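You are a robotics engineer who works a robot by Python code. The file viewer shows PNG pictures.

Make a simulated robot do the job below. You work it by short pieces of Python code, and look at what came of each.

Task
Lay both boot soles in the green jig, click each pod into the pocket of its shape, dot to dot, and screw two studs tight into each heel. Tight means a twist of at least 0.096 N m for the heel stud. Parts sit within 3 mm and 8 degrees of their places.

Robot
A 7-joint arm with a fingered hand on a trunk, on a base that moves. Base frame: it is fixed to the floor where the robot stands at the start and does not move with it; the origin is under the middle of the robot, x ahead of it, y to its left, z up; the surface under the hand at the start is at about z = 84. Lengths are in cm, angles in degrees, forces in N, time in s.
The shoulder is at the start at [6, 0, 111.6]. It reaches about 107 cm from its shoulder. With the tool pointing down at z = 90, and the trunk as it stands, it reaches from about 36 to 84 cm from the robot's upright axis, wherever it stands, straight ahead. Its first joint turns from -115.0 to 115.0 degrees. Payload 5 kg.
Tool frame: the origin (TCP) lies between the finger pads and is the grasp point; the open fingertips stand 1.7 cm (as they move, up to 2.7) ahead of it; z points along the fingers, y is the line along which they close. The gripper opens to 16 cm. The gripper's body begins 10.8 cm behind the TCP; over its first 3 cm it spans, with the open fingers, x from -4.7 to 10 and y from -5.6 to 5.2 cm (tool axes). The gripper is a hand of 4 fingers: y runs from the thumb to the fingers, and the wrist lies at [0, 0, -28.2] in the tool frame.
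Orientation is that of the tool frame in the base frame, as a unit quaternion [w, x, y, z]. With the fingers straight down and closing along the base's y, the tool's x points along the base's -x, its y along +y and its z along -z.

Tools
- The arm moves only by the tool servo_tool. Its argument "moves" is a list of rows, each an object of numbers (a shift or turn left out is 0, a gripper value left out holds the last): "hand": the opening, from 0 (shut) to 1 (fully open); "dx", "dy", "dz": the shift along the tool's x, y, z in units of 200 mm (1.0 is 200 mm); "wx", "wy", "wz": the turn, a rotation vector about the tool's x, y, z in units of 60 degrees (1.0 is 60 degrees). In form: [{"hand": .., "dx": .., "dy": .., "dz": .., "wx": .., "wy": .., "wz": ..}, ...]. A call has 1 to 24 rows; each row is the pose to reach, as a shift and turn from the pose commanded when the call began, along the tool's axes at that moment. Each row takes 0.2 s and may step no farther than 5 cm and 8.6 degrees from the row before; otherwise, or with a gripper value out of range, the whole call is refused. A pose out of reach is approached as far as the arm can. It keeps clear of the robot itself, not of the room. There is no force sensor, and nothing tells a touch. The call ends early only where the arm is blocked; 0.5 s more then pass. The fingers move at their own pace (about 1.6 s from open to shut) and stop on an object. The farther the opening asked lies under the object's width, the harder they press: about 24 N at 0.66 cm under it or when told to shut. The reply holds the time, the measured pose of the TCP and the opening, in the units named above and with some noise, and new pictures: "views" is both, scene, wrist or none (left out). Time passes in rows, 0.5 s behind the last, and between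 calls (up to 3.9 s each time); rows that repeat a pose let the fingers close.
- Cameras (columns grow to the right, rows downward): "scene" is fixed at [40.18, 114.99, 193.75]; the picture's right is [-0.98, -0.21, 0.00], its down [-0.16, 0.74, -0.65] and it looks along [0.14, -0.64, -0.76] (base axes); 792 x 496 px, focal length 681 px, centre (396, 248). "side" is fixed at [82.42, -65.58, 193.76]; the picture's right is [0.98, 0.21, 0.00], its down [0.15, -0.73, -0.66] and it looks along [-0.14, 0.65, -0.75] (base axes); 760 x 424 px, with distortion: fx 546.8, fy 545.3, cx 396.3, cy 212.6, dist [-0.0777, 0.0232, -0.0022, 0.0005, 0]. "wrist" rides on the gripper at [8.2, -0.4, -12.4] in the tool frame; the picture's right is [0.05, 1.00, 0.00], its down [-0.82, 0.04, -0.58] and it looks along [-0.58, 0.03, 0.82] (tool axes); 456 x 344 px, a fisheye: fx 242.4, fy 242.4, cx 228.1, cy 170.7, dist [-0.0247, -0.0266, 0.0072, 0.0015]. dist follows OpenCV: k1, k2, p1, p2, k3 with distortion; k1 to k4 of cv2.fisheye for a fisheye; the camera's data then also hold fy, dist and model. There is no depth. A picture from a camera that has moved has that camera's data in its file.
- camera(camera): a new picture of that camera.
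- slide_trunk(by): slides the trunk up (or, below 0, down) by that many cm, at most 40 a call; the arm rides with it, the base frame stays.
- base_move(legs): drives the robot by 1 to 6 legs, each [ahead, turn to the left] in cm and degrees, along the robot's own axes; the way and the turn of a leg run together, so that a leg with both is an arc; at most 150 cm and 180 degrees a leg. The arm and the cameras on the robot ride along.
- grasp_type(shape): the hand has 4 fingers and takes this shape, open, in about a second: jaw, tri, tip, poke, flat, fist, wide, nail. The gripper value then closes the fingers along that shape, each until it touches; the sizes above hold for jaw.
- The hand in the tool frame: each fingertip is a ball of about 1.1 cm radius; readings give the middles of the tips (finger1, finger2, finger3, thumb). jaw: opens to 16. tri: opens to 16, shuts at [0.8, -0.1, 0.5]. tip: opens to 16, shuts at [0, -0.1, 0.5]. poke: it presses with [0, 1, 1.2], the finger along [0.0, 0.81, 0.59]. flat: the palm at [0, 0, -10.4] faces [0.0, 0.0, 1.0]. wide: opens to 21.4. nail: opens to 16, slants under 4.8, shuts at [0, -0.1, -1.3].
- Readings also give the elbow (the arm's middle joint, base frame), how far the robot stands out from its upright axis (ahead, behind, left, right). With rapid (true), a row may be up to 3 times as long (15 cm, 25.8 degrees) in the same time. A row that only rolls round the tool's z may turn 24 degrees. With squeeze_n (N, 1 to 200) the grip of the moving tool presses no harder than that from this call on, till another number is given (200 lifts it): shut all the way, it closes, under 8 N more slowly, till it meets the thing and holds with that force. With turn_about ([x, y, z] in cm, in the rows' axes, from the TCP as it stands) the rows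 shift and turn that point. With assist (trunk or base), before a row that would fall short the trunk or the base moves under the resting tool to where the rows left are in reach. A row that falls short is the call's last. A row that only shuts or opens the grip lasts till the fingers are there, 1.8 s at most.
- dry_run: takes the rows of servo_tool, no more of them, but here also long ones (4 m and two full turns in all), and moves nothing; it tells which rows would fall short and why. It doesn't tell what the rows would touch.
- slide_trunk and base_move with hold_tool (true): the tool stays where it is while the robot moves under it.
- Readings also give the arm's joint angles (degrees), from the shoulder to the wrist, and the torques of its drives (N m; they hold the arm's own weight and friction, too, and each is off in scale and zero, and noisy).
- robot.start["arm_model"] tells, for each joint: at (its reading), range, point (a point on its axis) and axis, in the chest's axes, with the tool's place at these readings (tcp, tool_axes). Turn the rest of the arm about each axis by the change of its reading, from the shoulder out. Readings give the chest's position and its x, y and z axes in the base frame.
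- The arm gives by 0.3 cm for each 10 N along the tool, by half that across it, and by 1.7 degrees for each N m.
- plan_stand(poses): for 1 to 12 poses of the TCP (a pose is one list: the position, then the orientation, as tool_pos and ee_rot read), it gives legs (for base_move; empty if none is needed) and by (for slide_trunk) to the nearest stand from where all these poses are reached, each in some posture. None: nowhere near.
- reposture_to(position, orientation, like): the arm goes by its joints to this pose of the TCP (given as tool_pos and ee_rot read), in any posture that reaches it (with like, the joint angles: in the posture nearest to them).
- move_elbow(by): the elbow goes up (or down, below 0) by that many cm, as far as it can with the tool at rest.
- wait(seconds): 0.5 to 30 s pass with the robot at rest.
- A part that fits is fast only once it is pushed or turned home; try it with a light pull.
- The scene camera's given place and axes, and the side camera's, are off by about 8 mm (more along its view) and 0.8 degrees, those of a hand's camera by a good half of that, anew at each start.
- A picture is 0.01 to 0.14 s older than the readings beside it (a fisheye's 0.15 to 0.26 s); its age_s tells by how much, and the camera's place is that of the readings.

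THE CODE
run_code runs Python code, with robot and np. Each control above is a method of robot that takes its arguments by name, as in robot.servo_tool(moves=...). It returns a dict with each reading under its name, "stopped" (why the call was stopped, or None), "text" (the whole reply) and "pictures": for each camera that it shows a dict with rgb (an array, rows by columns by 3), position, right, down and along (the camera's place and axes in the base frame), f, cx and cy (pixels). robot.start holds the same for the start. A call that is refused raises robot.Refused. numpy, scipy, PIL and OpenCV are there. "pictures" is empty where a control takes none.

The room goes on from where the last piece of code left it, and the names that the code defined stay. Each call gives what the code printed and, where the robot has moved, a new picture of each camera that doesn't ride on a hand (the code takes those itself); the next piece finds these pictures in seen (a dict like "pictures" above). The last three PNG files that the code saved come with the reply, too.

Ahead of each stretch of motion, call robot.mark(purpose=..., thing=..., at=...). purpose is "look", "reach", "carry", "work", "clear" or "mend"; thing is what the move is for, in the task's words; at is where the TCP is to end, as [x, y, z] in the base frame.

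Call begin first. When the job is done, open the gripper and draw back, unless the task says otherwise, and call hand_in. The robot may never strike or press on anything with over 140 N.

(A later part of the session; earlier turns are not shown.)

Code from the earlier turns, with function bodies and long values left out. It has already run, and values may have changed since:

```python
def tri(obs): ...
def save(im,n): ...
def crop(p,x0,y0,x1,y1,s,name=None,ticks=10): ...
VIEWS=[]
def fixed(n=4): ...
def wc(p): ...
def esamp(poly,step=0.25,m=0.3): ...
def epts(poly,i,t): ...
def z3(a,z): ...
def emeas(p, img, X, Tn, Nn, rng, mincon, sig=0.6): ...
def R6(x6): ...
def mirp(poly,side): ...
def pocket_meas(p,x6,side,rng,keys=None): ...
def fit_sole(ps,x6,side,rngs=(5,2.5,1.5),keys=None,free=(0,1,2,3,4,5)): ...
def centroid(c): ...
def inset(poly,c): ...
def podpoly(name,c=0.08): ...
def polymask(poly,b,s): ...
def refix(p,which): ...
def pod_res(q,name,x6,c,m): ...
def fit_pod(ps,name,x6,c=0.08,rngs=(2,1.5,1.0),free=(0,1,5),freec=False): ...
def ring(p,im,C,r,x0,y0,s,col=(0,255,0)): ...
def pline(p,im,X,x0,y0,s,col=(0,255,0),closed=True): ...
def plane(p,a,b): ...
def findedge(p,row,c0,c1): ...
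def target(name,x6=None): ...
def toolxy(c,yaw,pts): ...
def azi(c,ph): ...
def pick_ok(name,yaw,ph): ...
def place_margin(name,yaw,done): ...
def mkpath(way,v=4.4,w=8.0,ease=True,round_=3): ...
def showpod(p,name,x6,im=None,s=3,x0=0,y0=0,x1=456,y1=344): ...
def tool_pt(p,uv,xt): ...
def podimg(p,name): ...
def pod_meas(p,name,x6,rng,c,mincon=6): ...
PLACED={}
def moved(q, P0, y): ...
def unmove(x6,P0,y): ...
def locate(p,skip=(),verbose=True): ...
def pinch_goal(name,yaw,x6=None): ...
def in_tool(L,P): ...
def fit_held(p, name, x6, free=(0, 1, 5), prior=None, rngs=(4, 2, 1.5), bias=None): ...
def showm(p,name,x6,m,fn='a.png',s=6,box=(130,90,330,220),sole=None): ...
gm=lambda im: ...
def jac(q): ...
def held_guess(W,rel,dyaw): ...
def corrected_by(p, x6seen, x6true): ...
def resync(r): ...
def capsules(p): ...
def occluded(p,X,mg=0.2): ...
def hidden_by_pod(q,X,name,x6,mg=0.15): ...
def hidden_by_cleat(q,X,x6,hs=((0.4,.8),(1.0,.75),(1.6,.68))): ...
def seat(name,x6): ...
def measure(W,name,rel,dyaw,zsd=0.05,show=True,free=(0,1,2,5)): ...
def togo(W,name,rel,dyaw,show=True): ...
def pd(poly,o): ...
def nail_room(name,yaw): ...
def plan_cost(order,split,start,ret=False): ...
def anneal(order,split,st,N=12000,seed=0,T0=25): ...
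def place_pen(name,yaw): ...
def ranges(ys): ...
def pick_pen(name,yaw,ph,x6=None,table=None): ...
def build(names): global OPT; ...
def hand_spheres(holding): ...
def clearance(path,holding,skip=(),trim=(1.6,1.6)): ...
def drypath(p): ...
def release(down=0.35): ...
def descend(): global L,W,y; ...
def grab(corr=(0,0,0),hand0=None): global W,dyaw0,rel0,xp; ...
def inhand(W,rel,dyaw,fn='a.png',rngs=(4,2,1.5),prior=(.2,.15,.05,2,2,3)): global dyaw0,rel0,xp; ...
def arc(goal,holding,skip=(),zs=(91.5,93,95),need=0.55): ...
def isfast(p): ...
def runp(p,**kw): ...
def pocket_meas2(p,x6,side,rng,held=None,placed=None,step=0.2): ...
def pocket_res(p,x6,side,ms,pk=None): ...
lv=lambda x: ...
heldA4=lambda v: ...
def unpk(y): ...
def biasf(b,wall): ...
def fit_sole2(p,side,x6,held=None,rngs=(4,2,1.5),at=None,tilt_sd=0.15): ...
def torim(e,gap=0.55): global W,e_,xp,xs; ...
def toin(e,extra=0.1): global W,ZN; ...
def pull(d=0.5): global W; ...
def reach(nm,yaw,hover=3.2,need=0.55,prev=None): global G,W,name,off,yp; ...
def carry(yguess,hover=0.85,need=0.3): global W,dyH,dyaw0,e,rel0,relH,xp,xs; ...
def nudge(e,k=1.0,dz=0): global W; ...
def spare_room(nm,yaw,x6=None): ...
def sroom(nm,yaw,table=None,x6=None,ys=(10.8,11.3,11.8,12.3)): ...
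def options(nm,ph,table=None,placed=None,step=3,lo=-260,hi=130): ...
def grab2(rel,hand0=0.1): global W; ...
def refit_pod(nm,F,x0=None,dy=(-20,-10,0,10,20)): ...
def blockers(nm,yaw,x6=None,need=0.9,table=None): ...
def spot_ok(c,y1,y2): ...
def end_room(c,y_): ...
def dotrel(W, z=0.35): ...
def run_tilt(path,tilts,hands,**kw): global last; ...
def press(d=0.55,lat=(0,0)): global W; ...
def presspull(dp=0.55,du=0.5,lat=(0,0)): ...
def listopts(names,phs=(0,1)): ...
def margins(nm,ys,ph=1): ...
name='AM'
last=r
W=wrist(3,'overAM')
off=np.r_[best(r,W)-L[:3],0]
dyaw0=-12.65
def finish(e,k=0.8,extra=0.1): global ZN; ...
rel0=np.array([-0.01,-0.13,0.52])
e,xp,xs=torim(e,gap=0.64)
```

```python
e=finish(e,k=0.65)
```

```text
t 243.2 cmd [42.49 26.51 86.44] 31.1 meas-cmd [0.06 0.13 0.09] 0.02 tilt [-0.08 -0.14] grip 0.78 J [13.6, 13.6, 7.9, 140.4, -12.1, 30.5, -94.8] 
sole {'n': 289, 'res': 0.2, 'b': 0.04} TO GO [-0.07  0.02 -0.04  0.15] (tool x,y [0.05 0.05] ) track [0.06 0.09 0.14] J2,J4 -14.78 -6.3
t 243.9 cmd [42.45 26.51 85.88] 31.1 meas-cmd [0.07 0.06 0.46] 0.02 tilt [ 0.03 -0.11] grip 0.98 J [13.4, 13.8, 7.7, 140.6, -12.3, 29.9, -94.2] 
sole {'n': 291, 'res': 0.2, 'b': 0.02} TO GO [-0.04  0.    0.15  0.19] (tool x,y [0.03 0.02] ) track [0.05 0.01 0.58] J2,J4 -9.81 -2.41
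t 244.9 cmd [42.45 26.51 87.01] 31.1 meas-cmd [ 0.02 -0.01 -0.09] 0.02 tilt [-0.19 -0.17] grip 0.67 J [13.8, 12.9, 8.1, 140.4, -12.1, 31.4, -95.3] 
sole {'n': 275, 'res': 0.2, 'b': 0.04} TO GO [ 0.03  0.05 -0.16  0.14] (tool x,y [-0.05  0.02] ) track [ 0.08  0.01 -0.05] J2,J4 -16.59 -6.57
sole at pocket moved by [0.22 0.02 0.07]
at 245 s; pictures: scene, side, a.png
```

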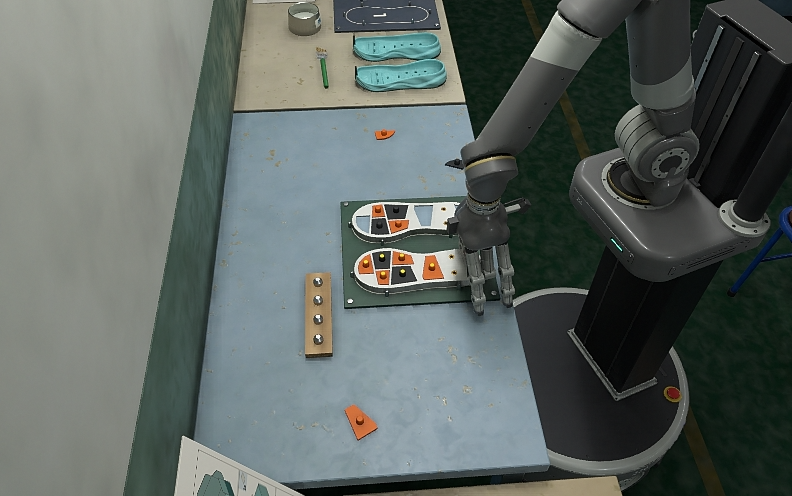

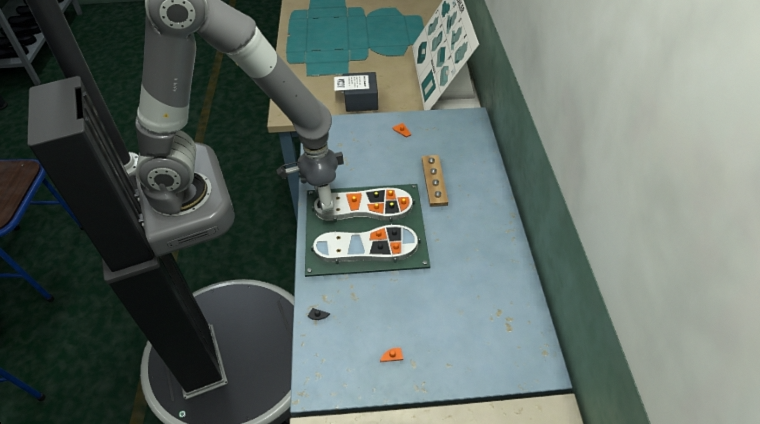

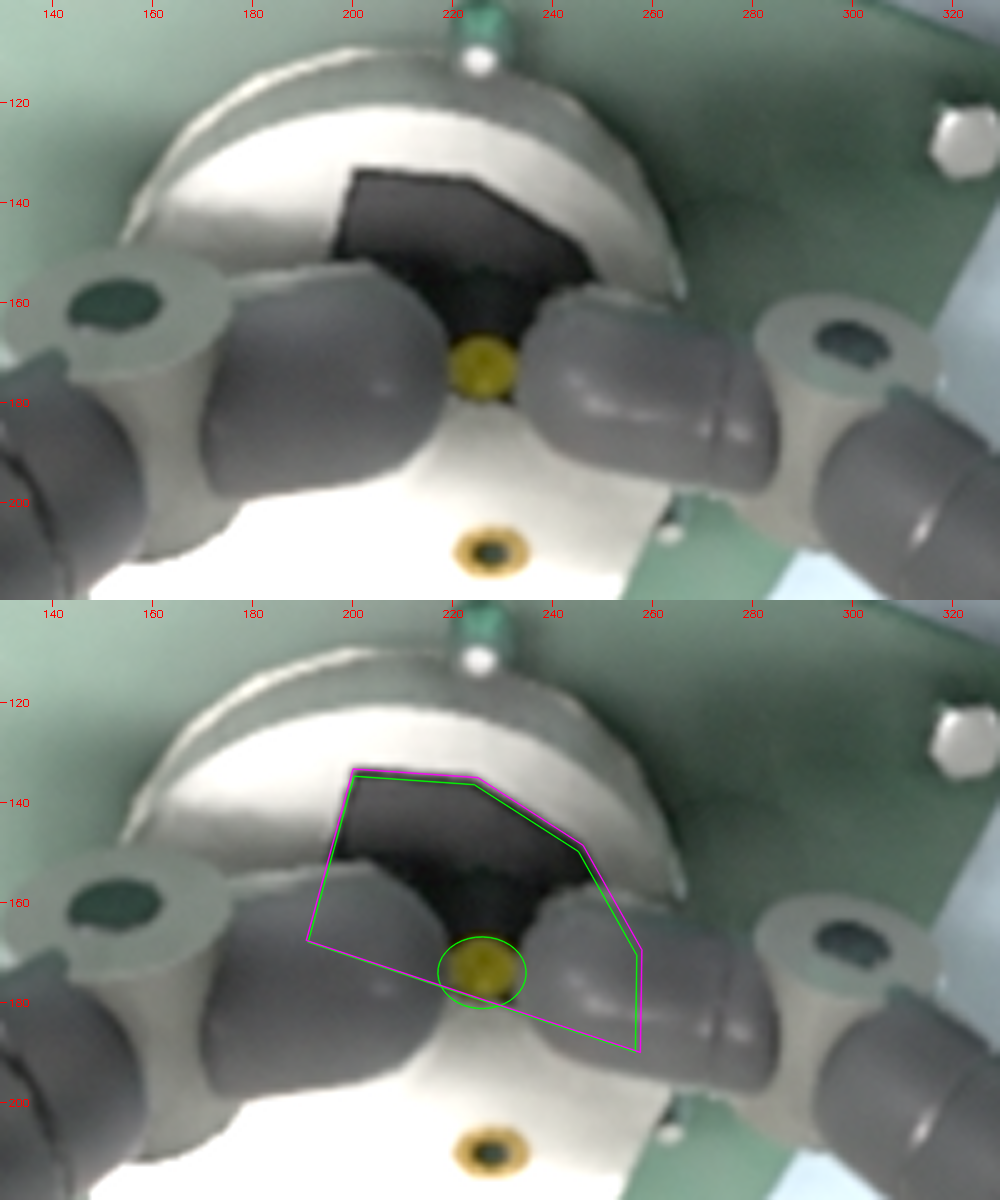

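```python
PLACED[name]=True; print(pick_pen('BM',38,1)); release(0.45); reach('BM',38)
```

```text
(0, set())
path rows 14 clearance (4.3, 'poster', [56.6, 63.3, 87.4, 38.0])
t 249.7 cmd [56.62 63.28 87.4 ] 38.0 meas-cmd [-0.   -0.06 -0.08] -0.3 tilt [0. 0.] grip 2.05 J [-8.6, 52.5, 11.2, 69.0, -29.6, 69.8, -90.1] 
locate [('BM', 101)] [ 0.11 -0.15 -0.    0.01 -0.01 -0.    0.13  0.  ] sd [0.05 0.05 0.12]
off [-0.06  0.07  0.05  0.  ] goal-L [-0.03  0.12 -3.04  0.25]
at 250 s; pictures: scene, side, b.png
```

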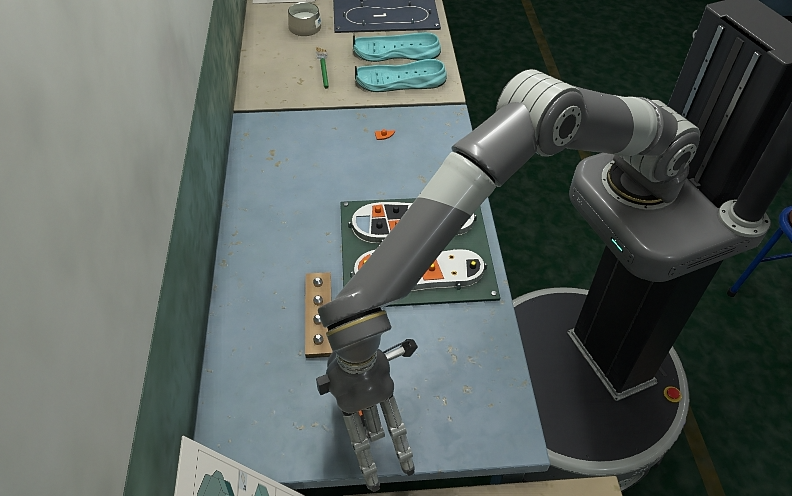

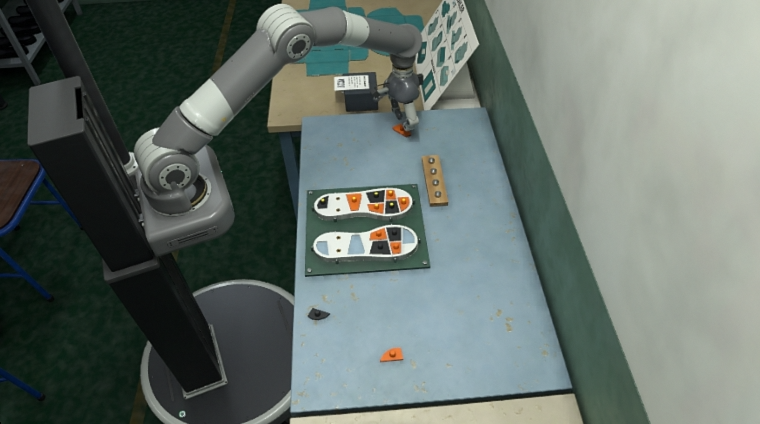

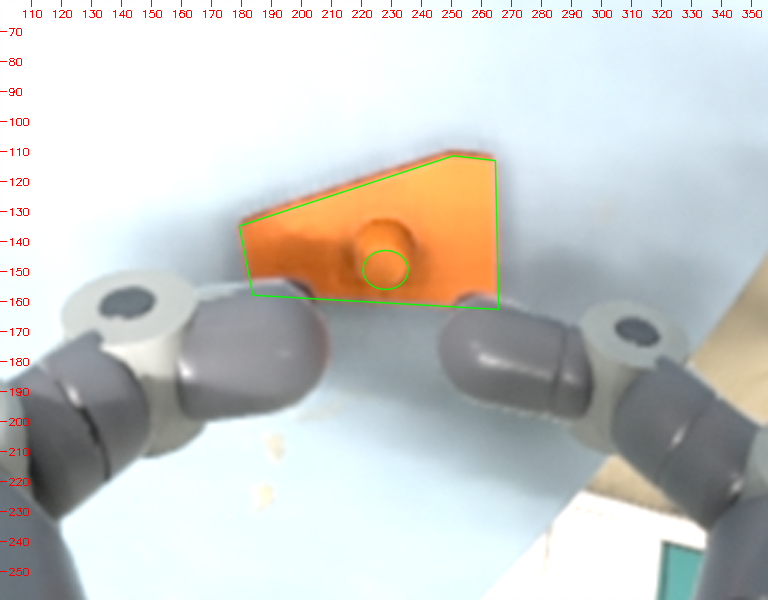

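```python
F=fixed(3)
save(crop(F[0]['rgb'],520,440,660,496,7),'a.png'); save(crop(F[1]['rgb'],255,95,345,150,10),'b.png')
```

```text
at 250 s; pictures: a.png, b.png
```

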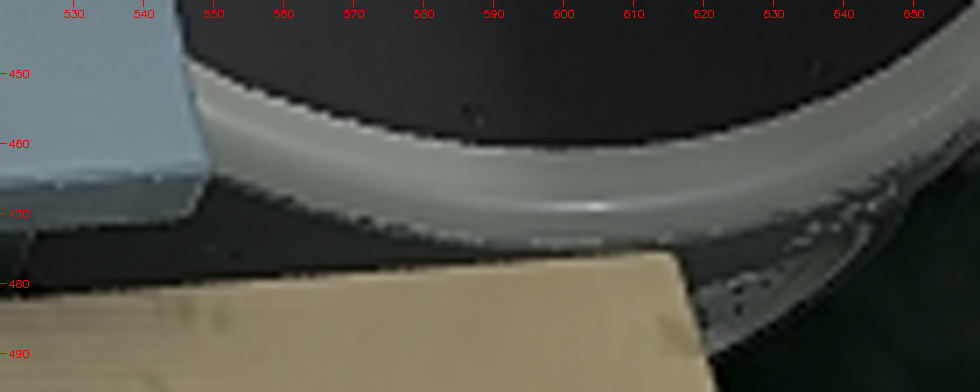

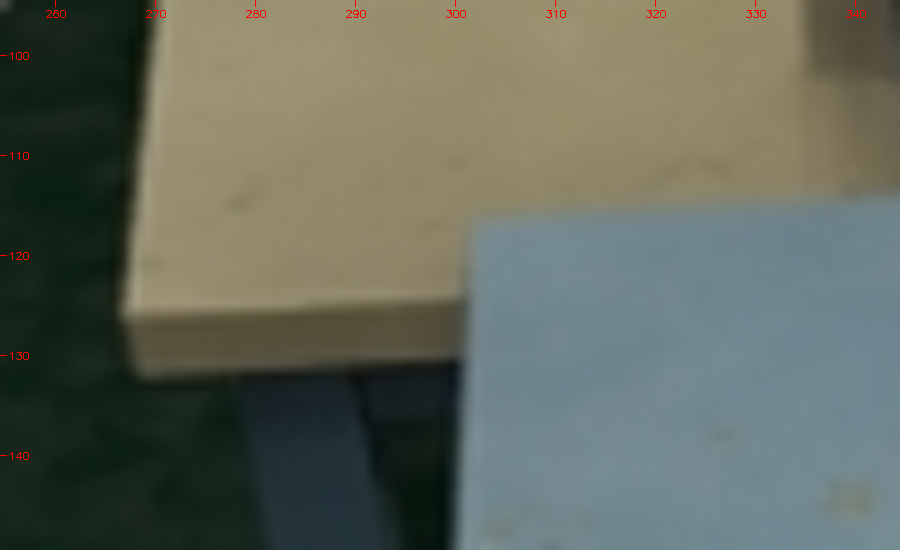

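```python
print(tri([(F[0],(615.5,475.5)),(F[1],(266.5,126))])); off[2]=0.02; rel=descend()
```

```text
[12.04 61.05 79.77]
t 251.2 cmd [56.56 63.35 84.22] 38.0 meas-cmd [ 0.07 -0.15  0.06] -0.08 tilt [0.11 0.04] grip 2.02 J [-8.7, 54.8, 11.2, 69.4, -29.2, 66.5, -88.7] 
locate [('BM', 62)] [ 0.04 -0.15  0.05 -0.   -0.01  0.03  0.35  0.  ] sd [0.05 0.06 0.11]
pod in tool [-0.13 -0.01  0.52] tips [0.01, 2.02, -1.26] [-0.01, -2.24, -1.43] J2 -33.54
at 251 s; pictures: scene, side, a.png
```

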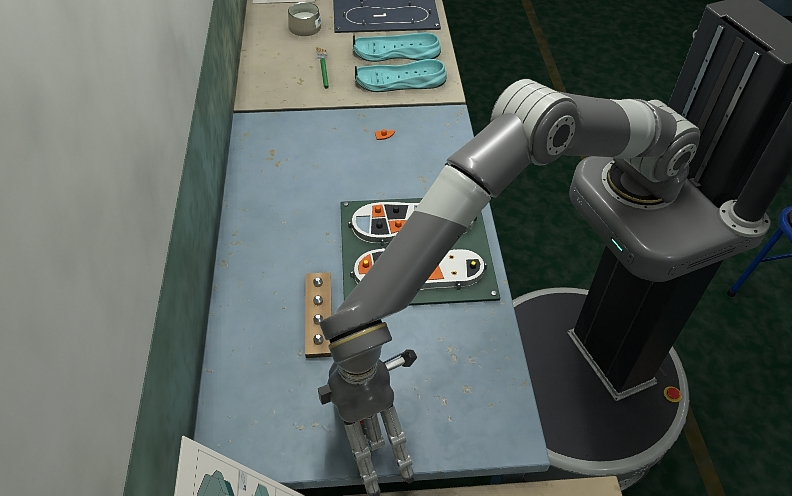

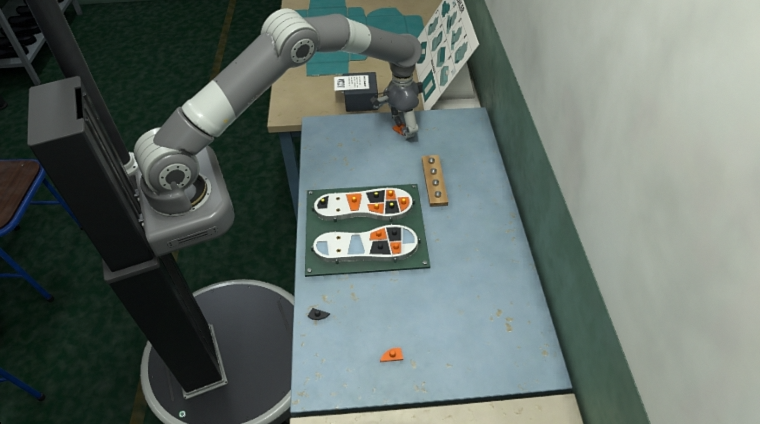

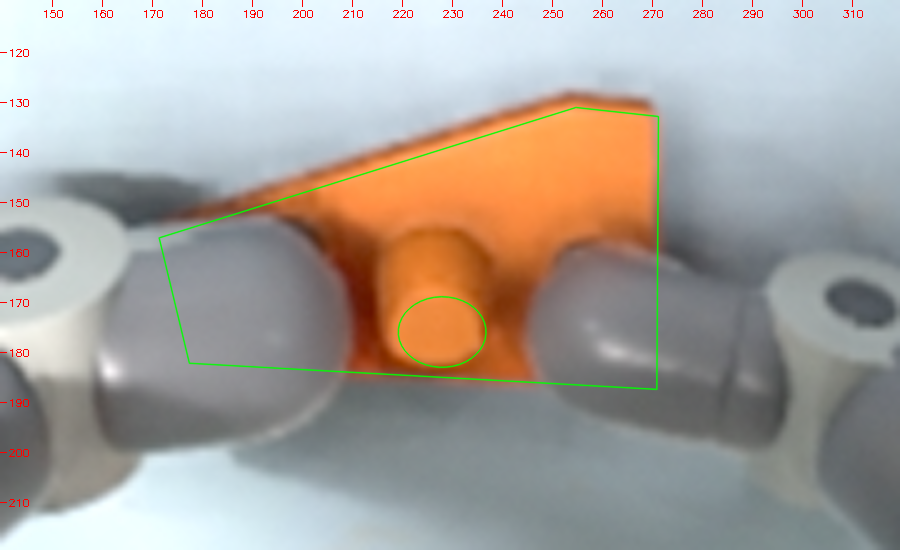

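```python
grab2(np.array([-0.06,-0.06,0.45]))
```

```text
t 253.3 cmd [56.57 63.45 86.69] 38.0 meas-cmd [ 0.1   0.07 -0.02] -0.19 tilt [0.22 0.07] grip 0.86 J [-8.8, 53.2, 11.2, 68.7, -29.6, 69.3, -89.8] 
[[3.01, 9.95, 0.21], [0.01, 1.35, -1.2], [-3.02, 10.18, 0.07], [-0.08, -1.66, -1.5]]
  free fit [ 0.06 -0.08  0.49] [ 3.6 -1.4 -0.3] 0.18 [0.07, 0.11, 0.21, 2.98, 2.91, 1.51]
  in hand [ 0.08 -0.05  0.46] -168.93 {'n': 60, 'edges': [3, 0, 40, 4, 13], 'res': 0.22, 'b': 0.18, 'sd': [0.03, 0.03, 0.05, 0.36]} grip 0.86
at 253 s; pictures: scene, side, a.png
```

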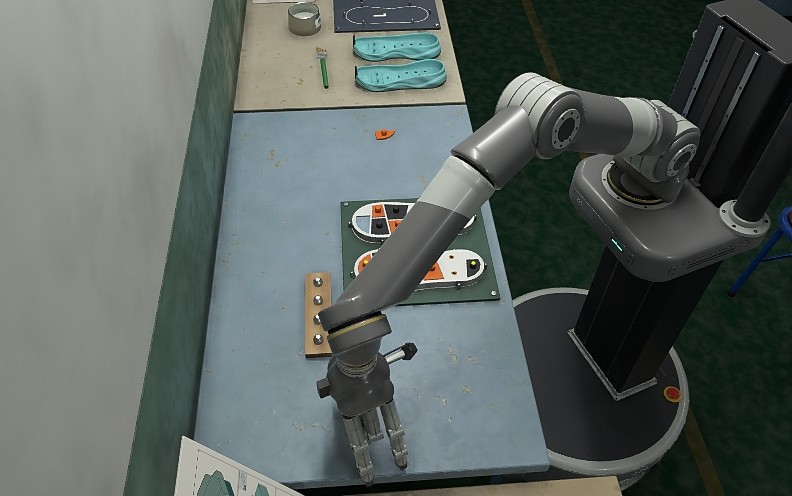

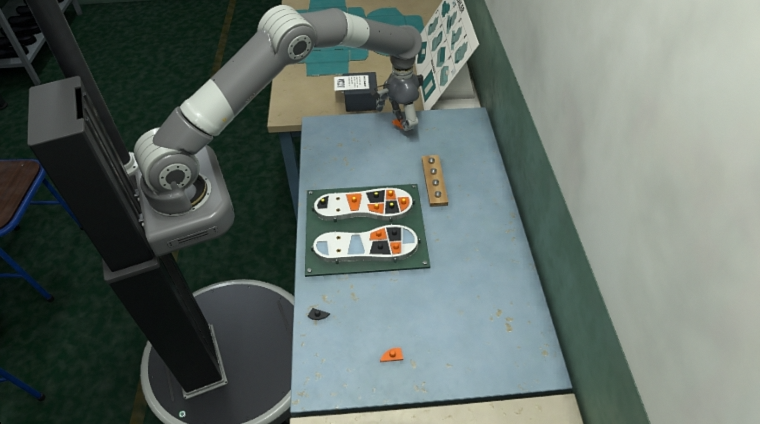

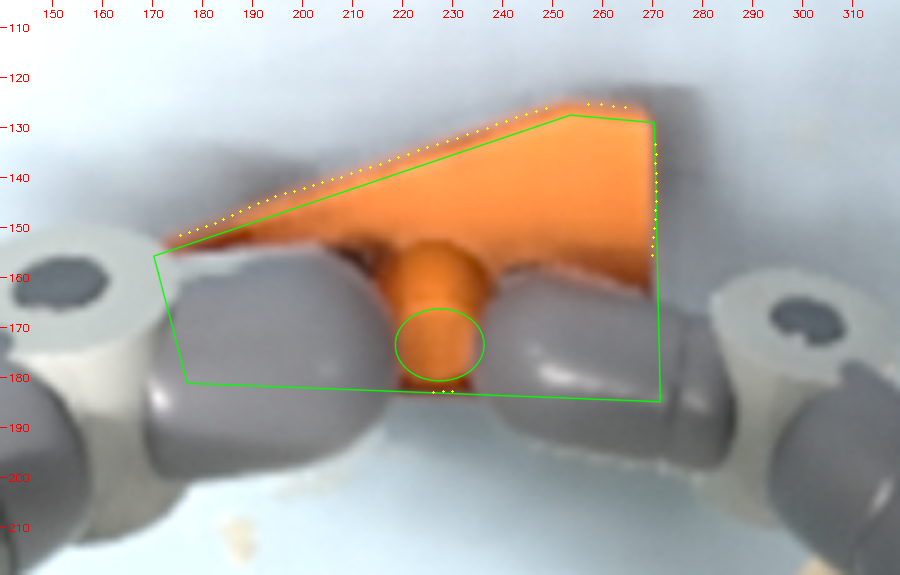

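```python
rel0=np.array([0.07,-0.09,0.47]); carry(-174,hover=0.95); print(last['fingertips'])
```

```text
place yaw -174.5 (0, {})
path rows 22 clearance (2.42, 'B3', [55.3, 21.6, 91.5, -142.6])
t 258.0 cmd [55.02 14.23 87.51] -174.5 meas-cmd [ 0.14 -0.14  0.06] 0.02 tilt [-0.1  -0.35] grip 0.86 J [-5.2, 25.6, -39.5, 126.5, 16.1, 42.3, 55.9] 
  free fit [ 0.09 -0.1   0.49] [ 0.2 -0.9  0.9] 0.32 [0.11, 0.06, 0.22, 2.52, 2.91, 1.2]
  in hand [ 0.09 -0.09  0.48] -168.13 {'n': 61, 'edges': [3, 0, 40, 4, 14], 'res': 0.33, 'b': 0.31, 'sd': [0.03, 0.02, 0.04, 0.39]} grip 0.86
  change [ 0.02 -0.    0.01] 0.81
sole {'n': 261, 'res': 0.15, 'b': -0.05} TO GO [-0.38  0.02 -1.17  0.14] (tool x,y [-0.38 -0.06] ) track [ 0.08 -0.06  0.05] J2,J4 -19.74 -6.89
[[3.01, 9.95, 0.21], [0.01, 1.35, -1.2], [-2.98, 9.91, 0.18], [-0.08, -1.66, -1.5]]
at 258 s; pictures: scene, side, b.png, a.png
```

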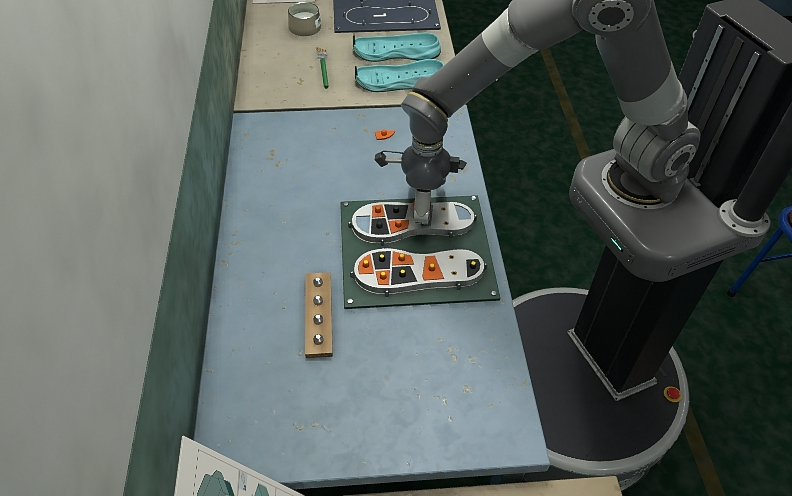

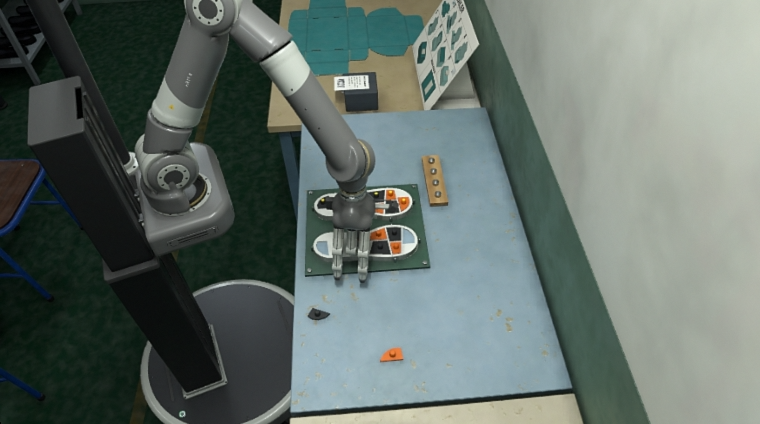

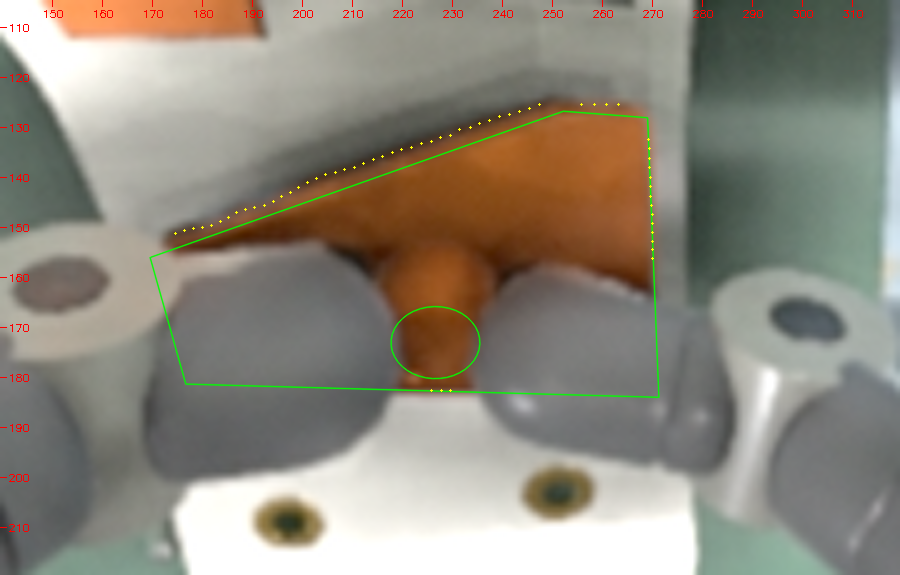

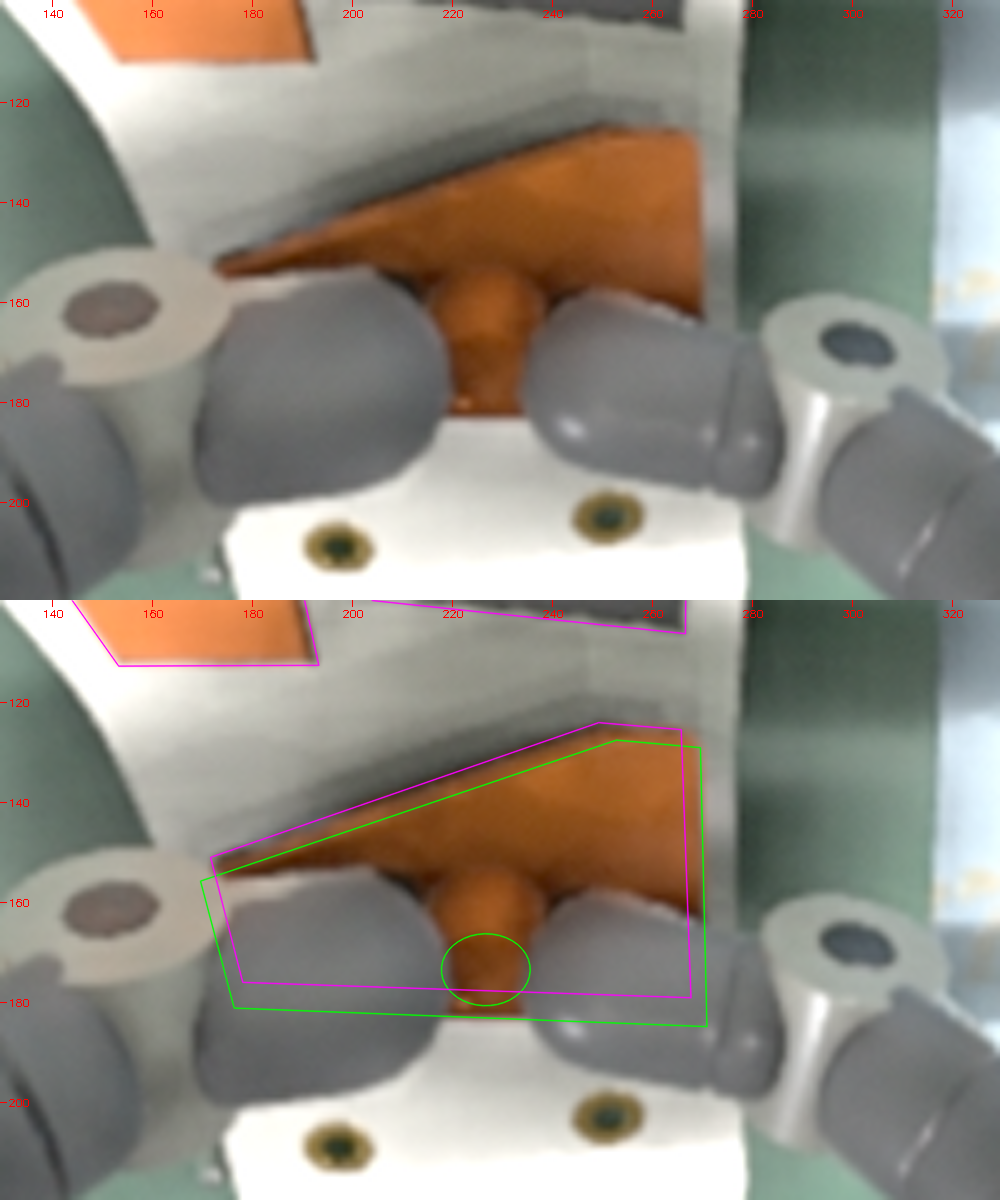

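```python
dyaw0=-168.6; e,xp,xs=togo(W,name,rel0,dyaw0,show=False); e,xp,xs=torim(e,gap=0.6)
```

```text
sole {'n': 261, 'res': 0.15, 'b': -0.05} TO GO [-0.38  0.02 -1.17 -0.2 ] (tool x,y [-0.38 -0.06] ) track [ 0.08 -0.06  0.05] J2,J4 -19.74 -6.89
t 258.9 cmd [54.64 14.25 86.93] -174.7 meas-cmd [-0.01 -0.16 -0.08] -0.01 tilt [-0.11 -0.01] grip 0.86 J [-4.7, 25.8, -38.8, 127.4, 17.5, 41.1, 55.4] 
sole {'n': 273, 'res': 0.14, 'b': -0.04} TO GO [ 0.18 -0.03 -0.31  0.16] (tool x,y [0.18 0.04] ) track [-0.04 -0.05 -0.06] J2,J4 -18.22 -6.76
at 259 s; pictures: scene, side, a.png
```

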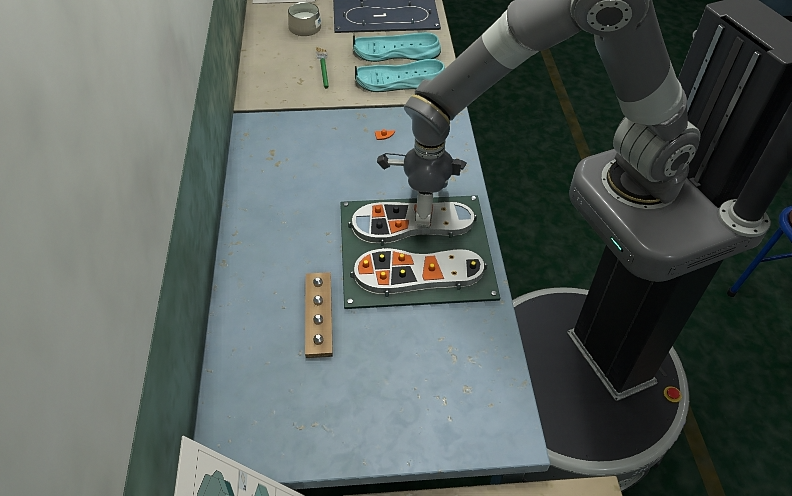

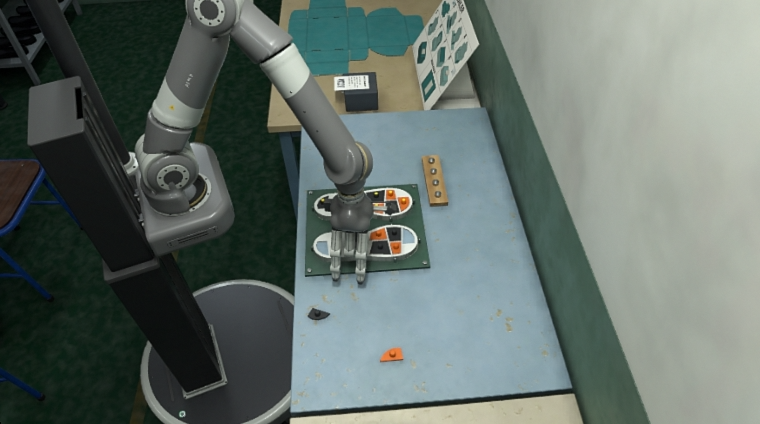

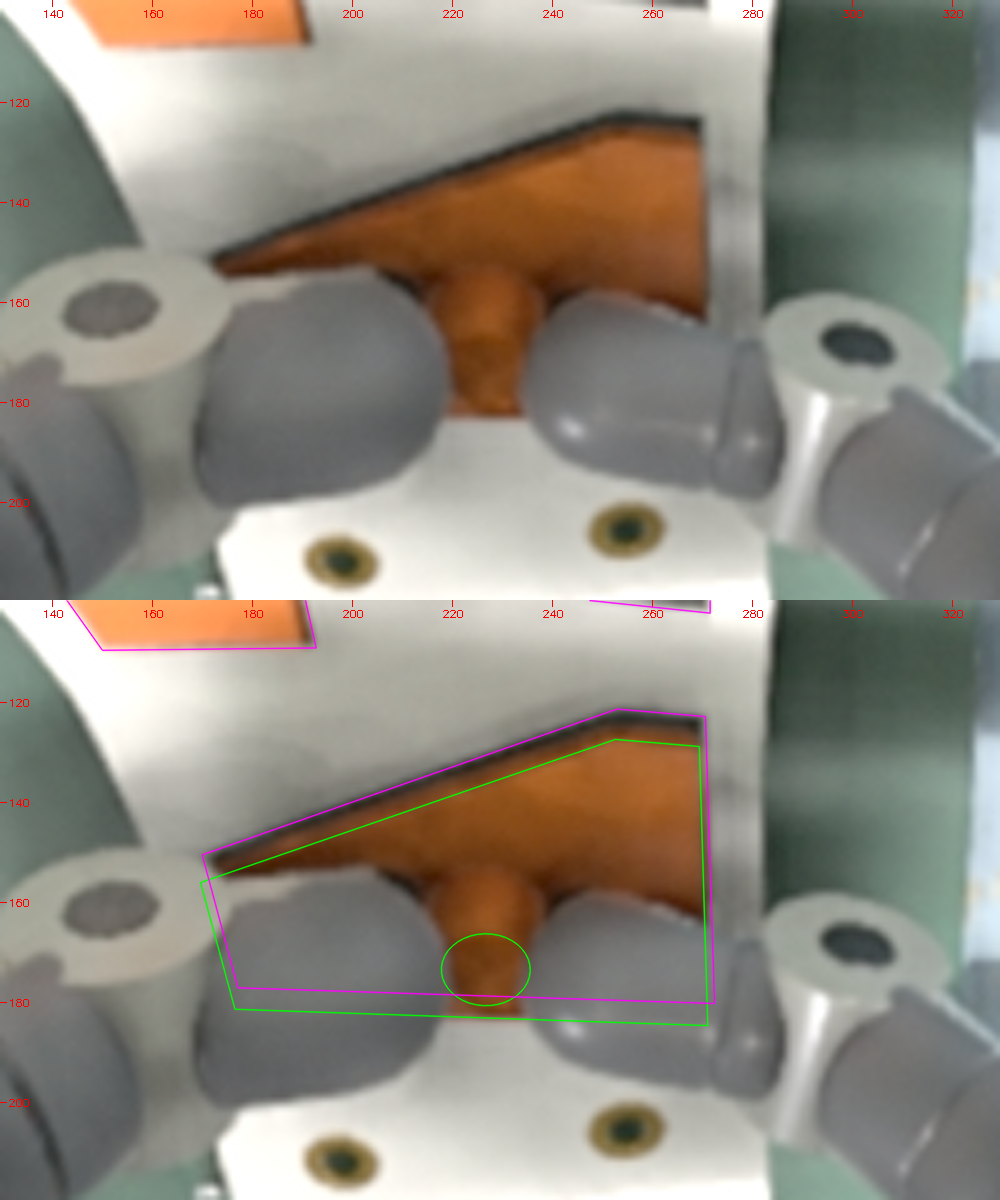

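```python
e,xp,xs=nudge(e,0.75,0.0)
```

```text
t 259.4 cmd [54.78 14.23 86.93] -174.6 meas-cmd [-0.09 -0.05 -0.05] -0.11 tilt [-0.11 -0.01] grip 0.86 J [-4.5, 26.0, -38.7, 127.2, 17.6, 41.2, 55.3] 
sole {'n': 275, 'res': 0.15, 'b': -0.02} TO GO [ 0.15  0.01 -0.29  0.07] (tool x,y [0.15 0.  ] ) track [-0.11 -0.02 -0.05] J2,J4 -18.82 -7.16
at 259 s; pictures: scene, side, a.png
```

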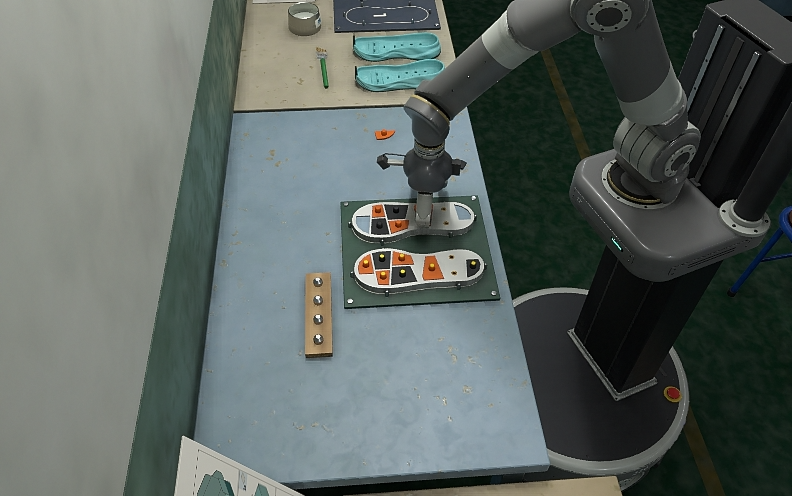

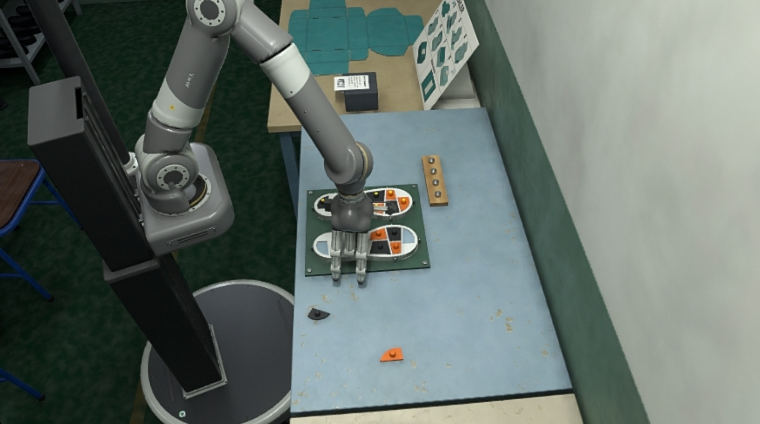

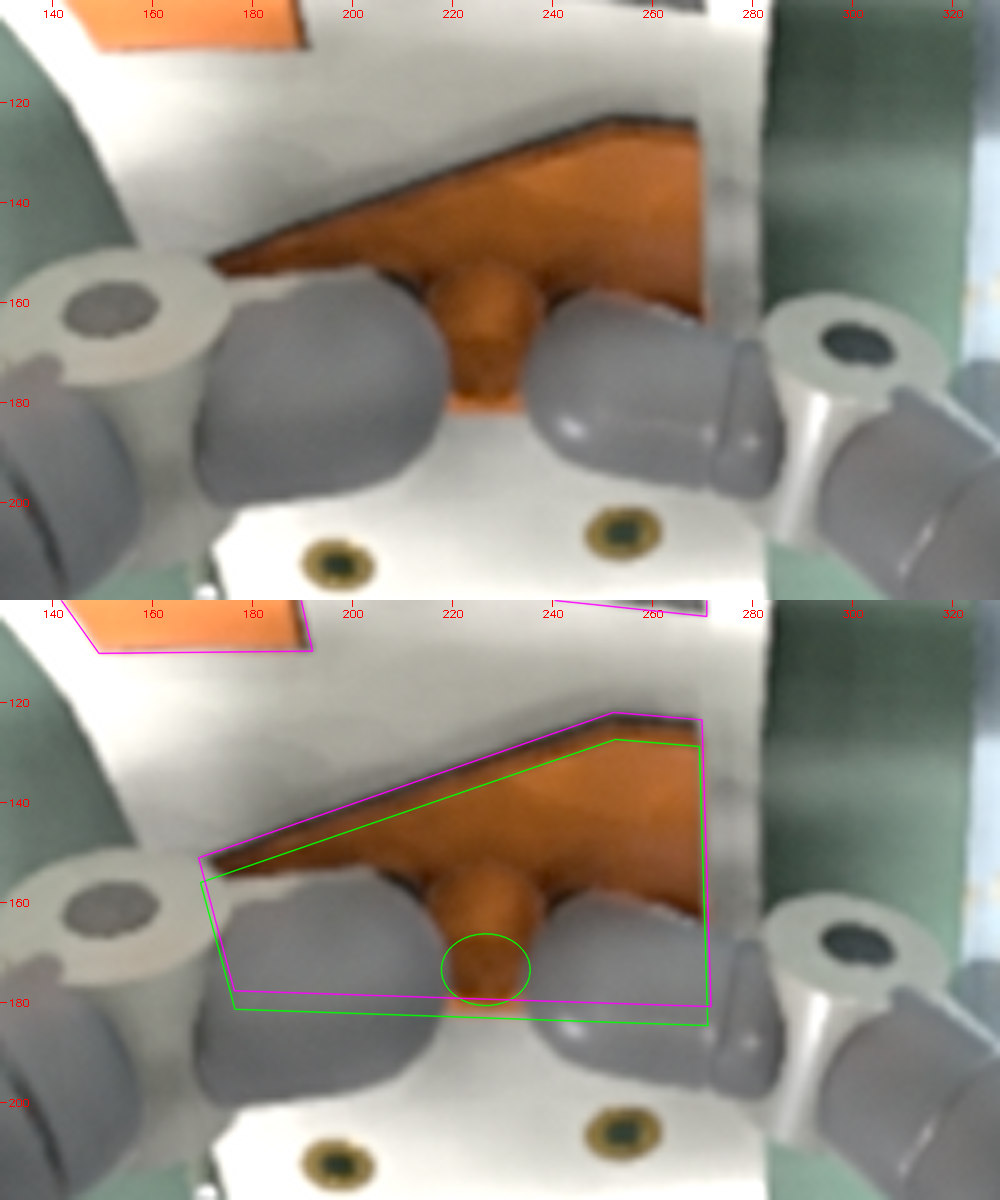

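```python
e[2]=-0.42; e=finish(e,k=0.75)
```

```text
t 260.2 cmd [54.89 14.24 86.41] -174.6 meas-cmd [-0.02 -0.01  0.09] -0.16 tilt [-0.11 -0.01] grip 0.97 J [-4.0, 26.6, -38.2, 127.1, 18.4, 40.7, 54.9] 
sole {'n': 154, 'res': 0.33, 'b': -0.16} TO GO [0.45 0.08 0.3  0.22] (tool x,y [ 0.45 -0.04] ) track [-0.11  0.01  0.08] J2,J4 -17.78 -7.09
NOT IN
at 260 s; pictures: scene, side, a.png
```

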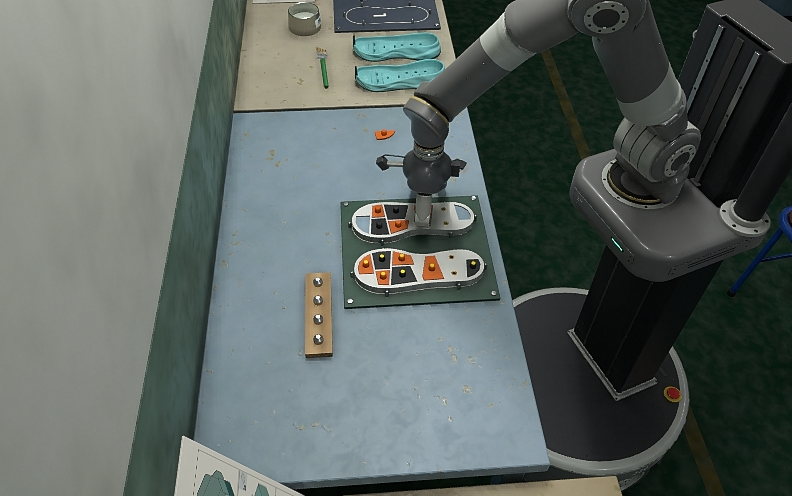

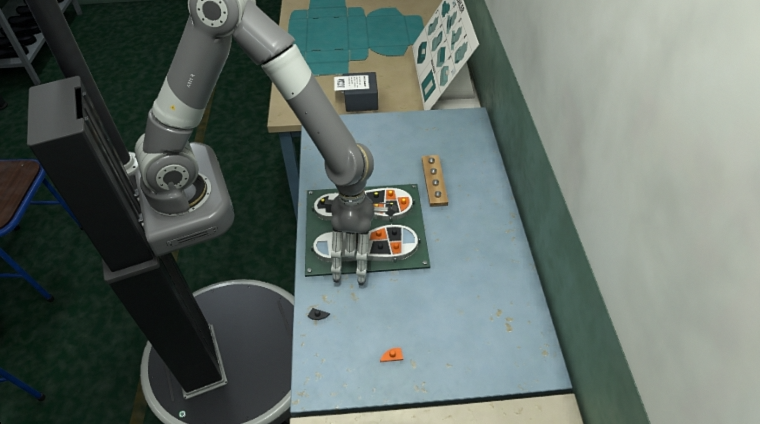

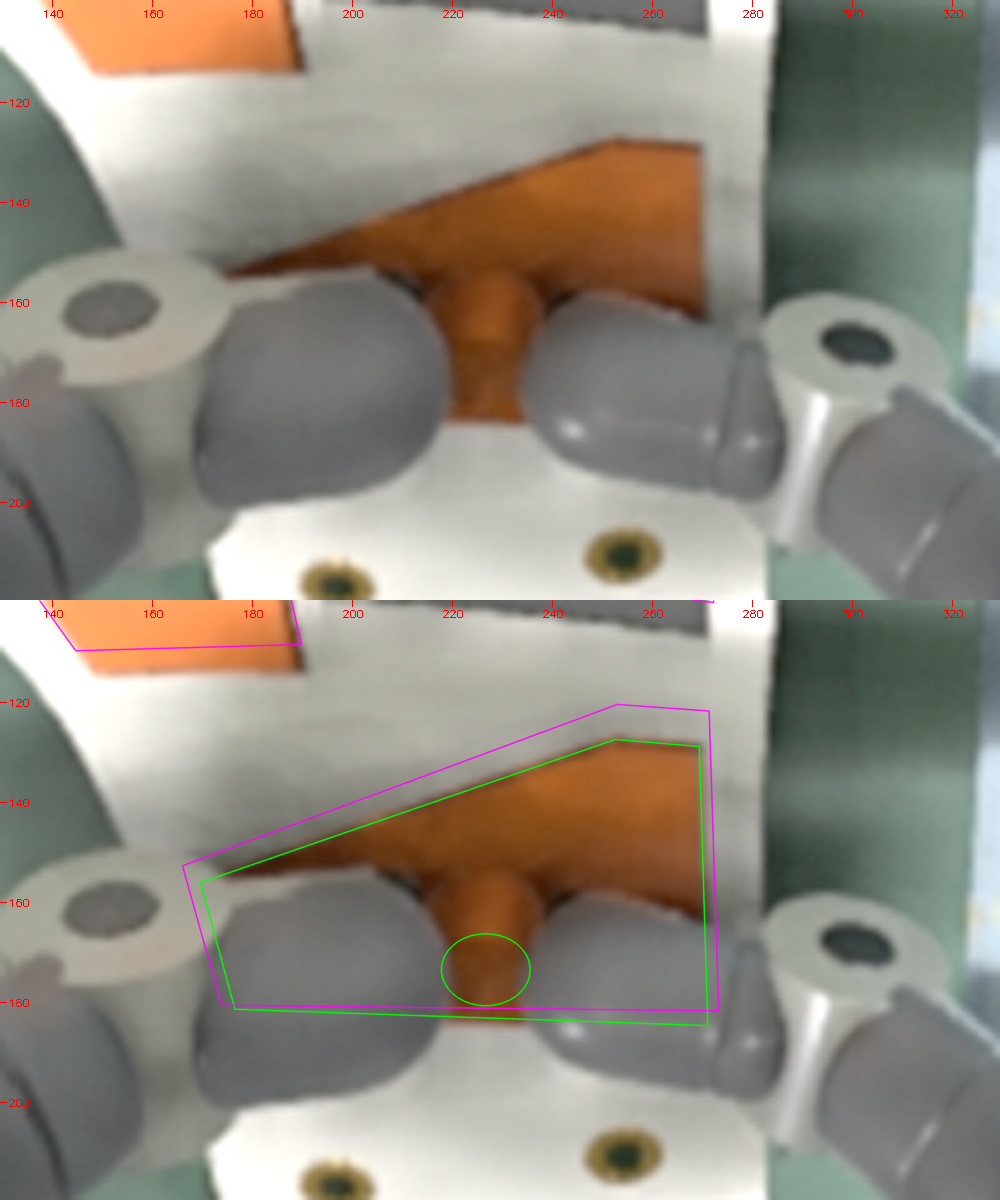

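```python
_fs2=fit_sole2
def fit_sole2(p,side,x6,held=None,rngs=(4,2,1.5),at=None,tilt_sd=0.15):
    o=[_fs2(p,side,x6,held,r_,at,tilt_sd) for r_ in ((4,2,1.5),(7,4,2,1.5))]
    return max(o,key=lambda a:a[1]['n']*(1-a[1]['res']))
e,xp,xs=togo(W,name,rel0,dyaw0)
if e[2]>-0.25 and np.linalg.norm(e[:2])<0.15:
    ZN=86.42; presspull(0.58,0.55,tuple(e[:2]*0.5))
```

```text
sole {'n': 252, 'res': 0.15, 'b': -0.07} TO GO [-0.03 -0.01  0.    0.06] (tool x,y [-0.03  0.01] ) track [-0.11  0.01  0.08] J2,J4 -17.78 -7.09
t 261.0 cmd [54.87 14.23 85.84] -174.6 meas-cmd [0.02 0.02 0.58] -0.39 tilt [0.22 0.12] grip 1.19 J [-3.8, 26.8, -38.0, 127.1, 18.9, 40.3, 54.8] 
sole {'n': 279, 'res': 0.15, 'b': -0.04} TO GO [ 0.01 -0.04  0.2   0.17] (tool x,y [0.01 0.04] ) track [-0.11  0.03  0.55] J2,J4 -13.21 -4.56
t 262.1 cmd [54.87 14.23 86.97] -174.6 meas-cmd [ 0.18 -0.01  0.03] -0.16 tilt [-0.11 -0.01] grip 0.75 J [-4.5, 26.1, -38.9, 126.8, 17.4, 41.5, 55.3] 
sole {'n': 277, 'res': 0.15, 'b': -0.03} TO GO [ 0.02  0.07 -0.38  0.17] (tool x,y [ 0.03 -0.07] ) track [ 0.05 -0.02  0.05] J2,J4 -19.61 -7.07
sole at pocket moved by [0.1  0.03 0.17]
at 262 s; pictures: scene, side, a.png
```

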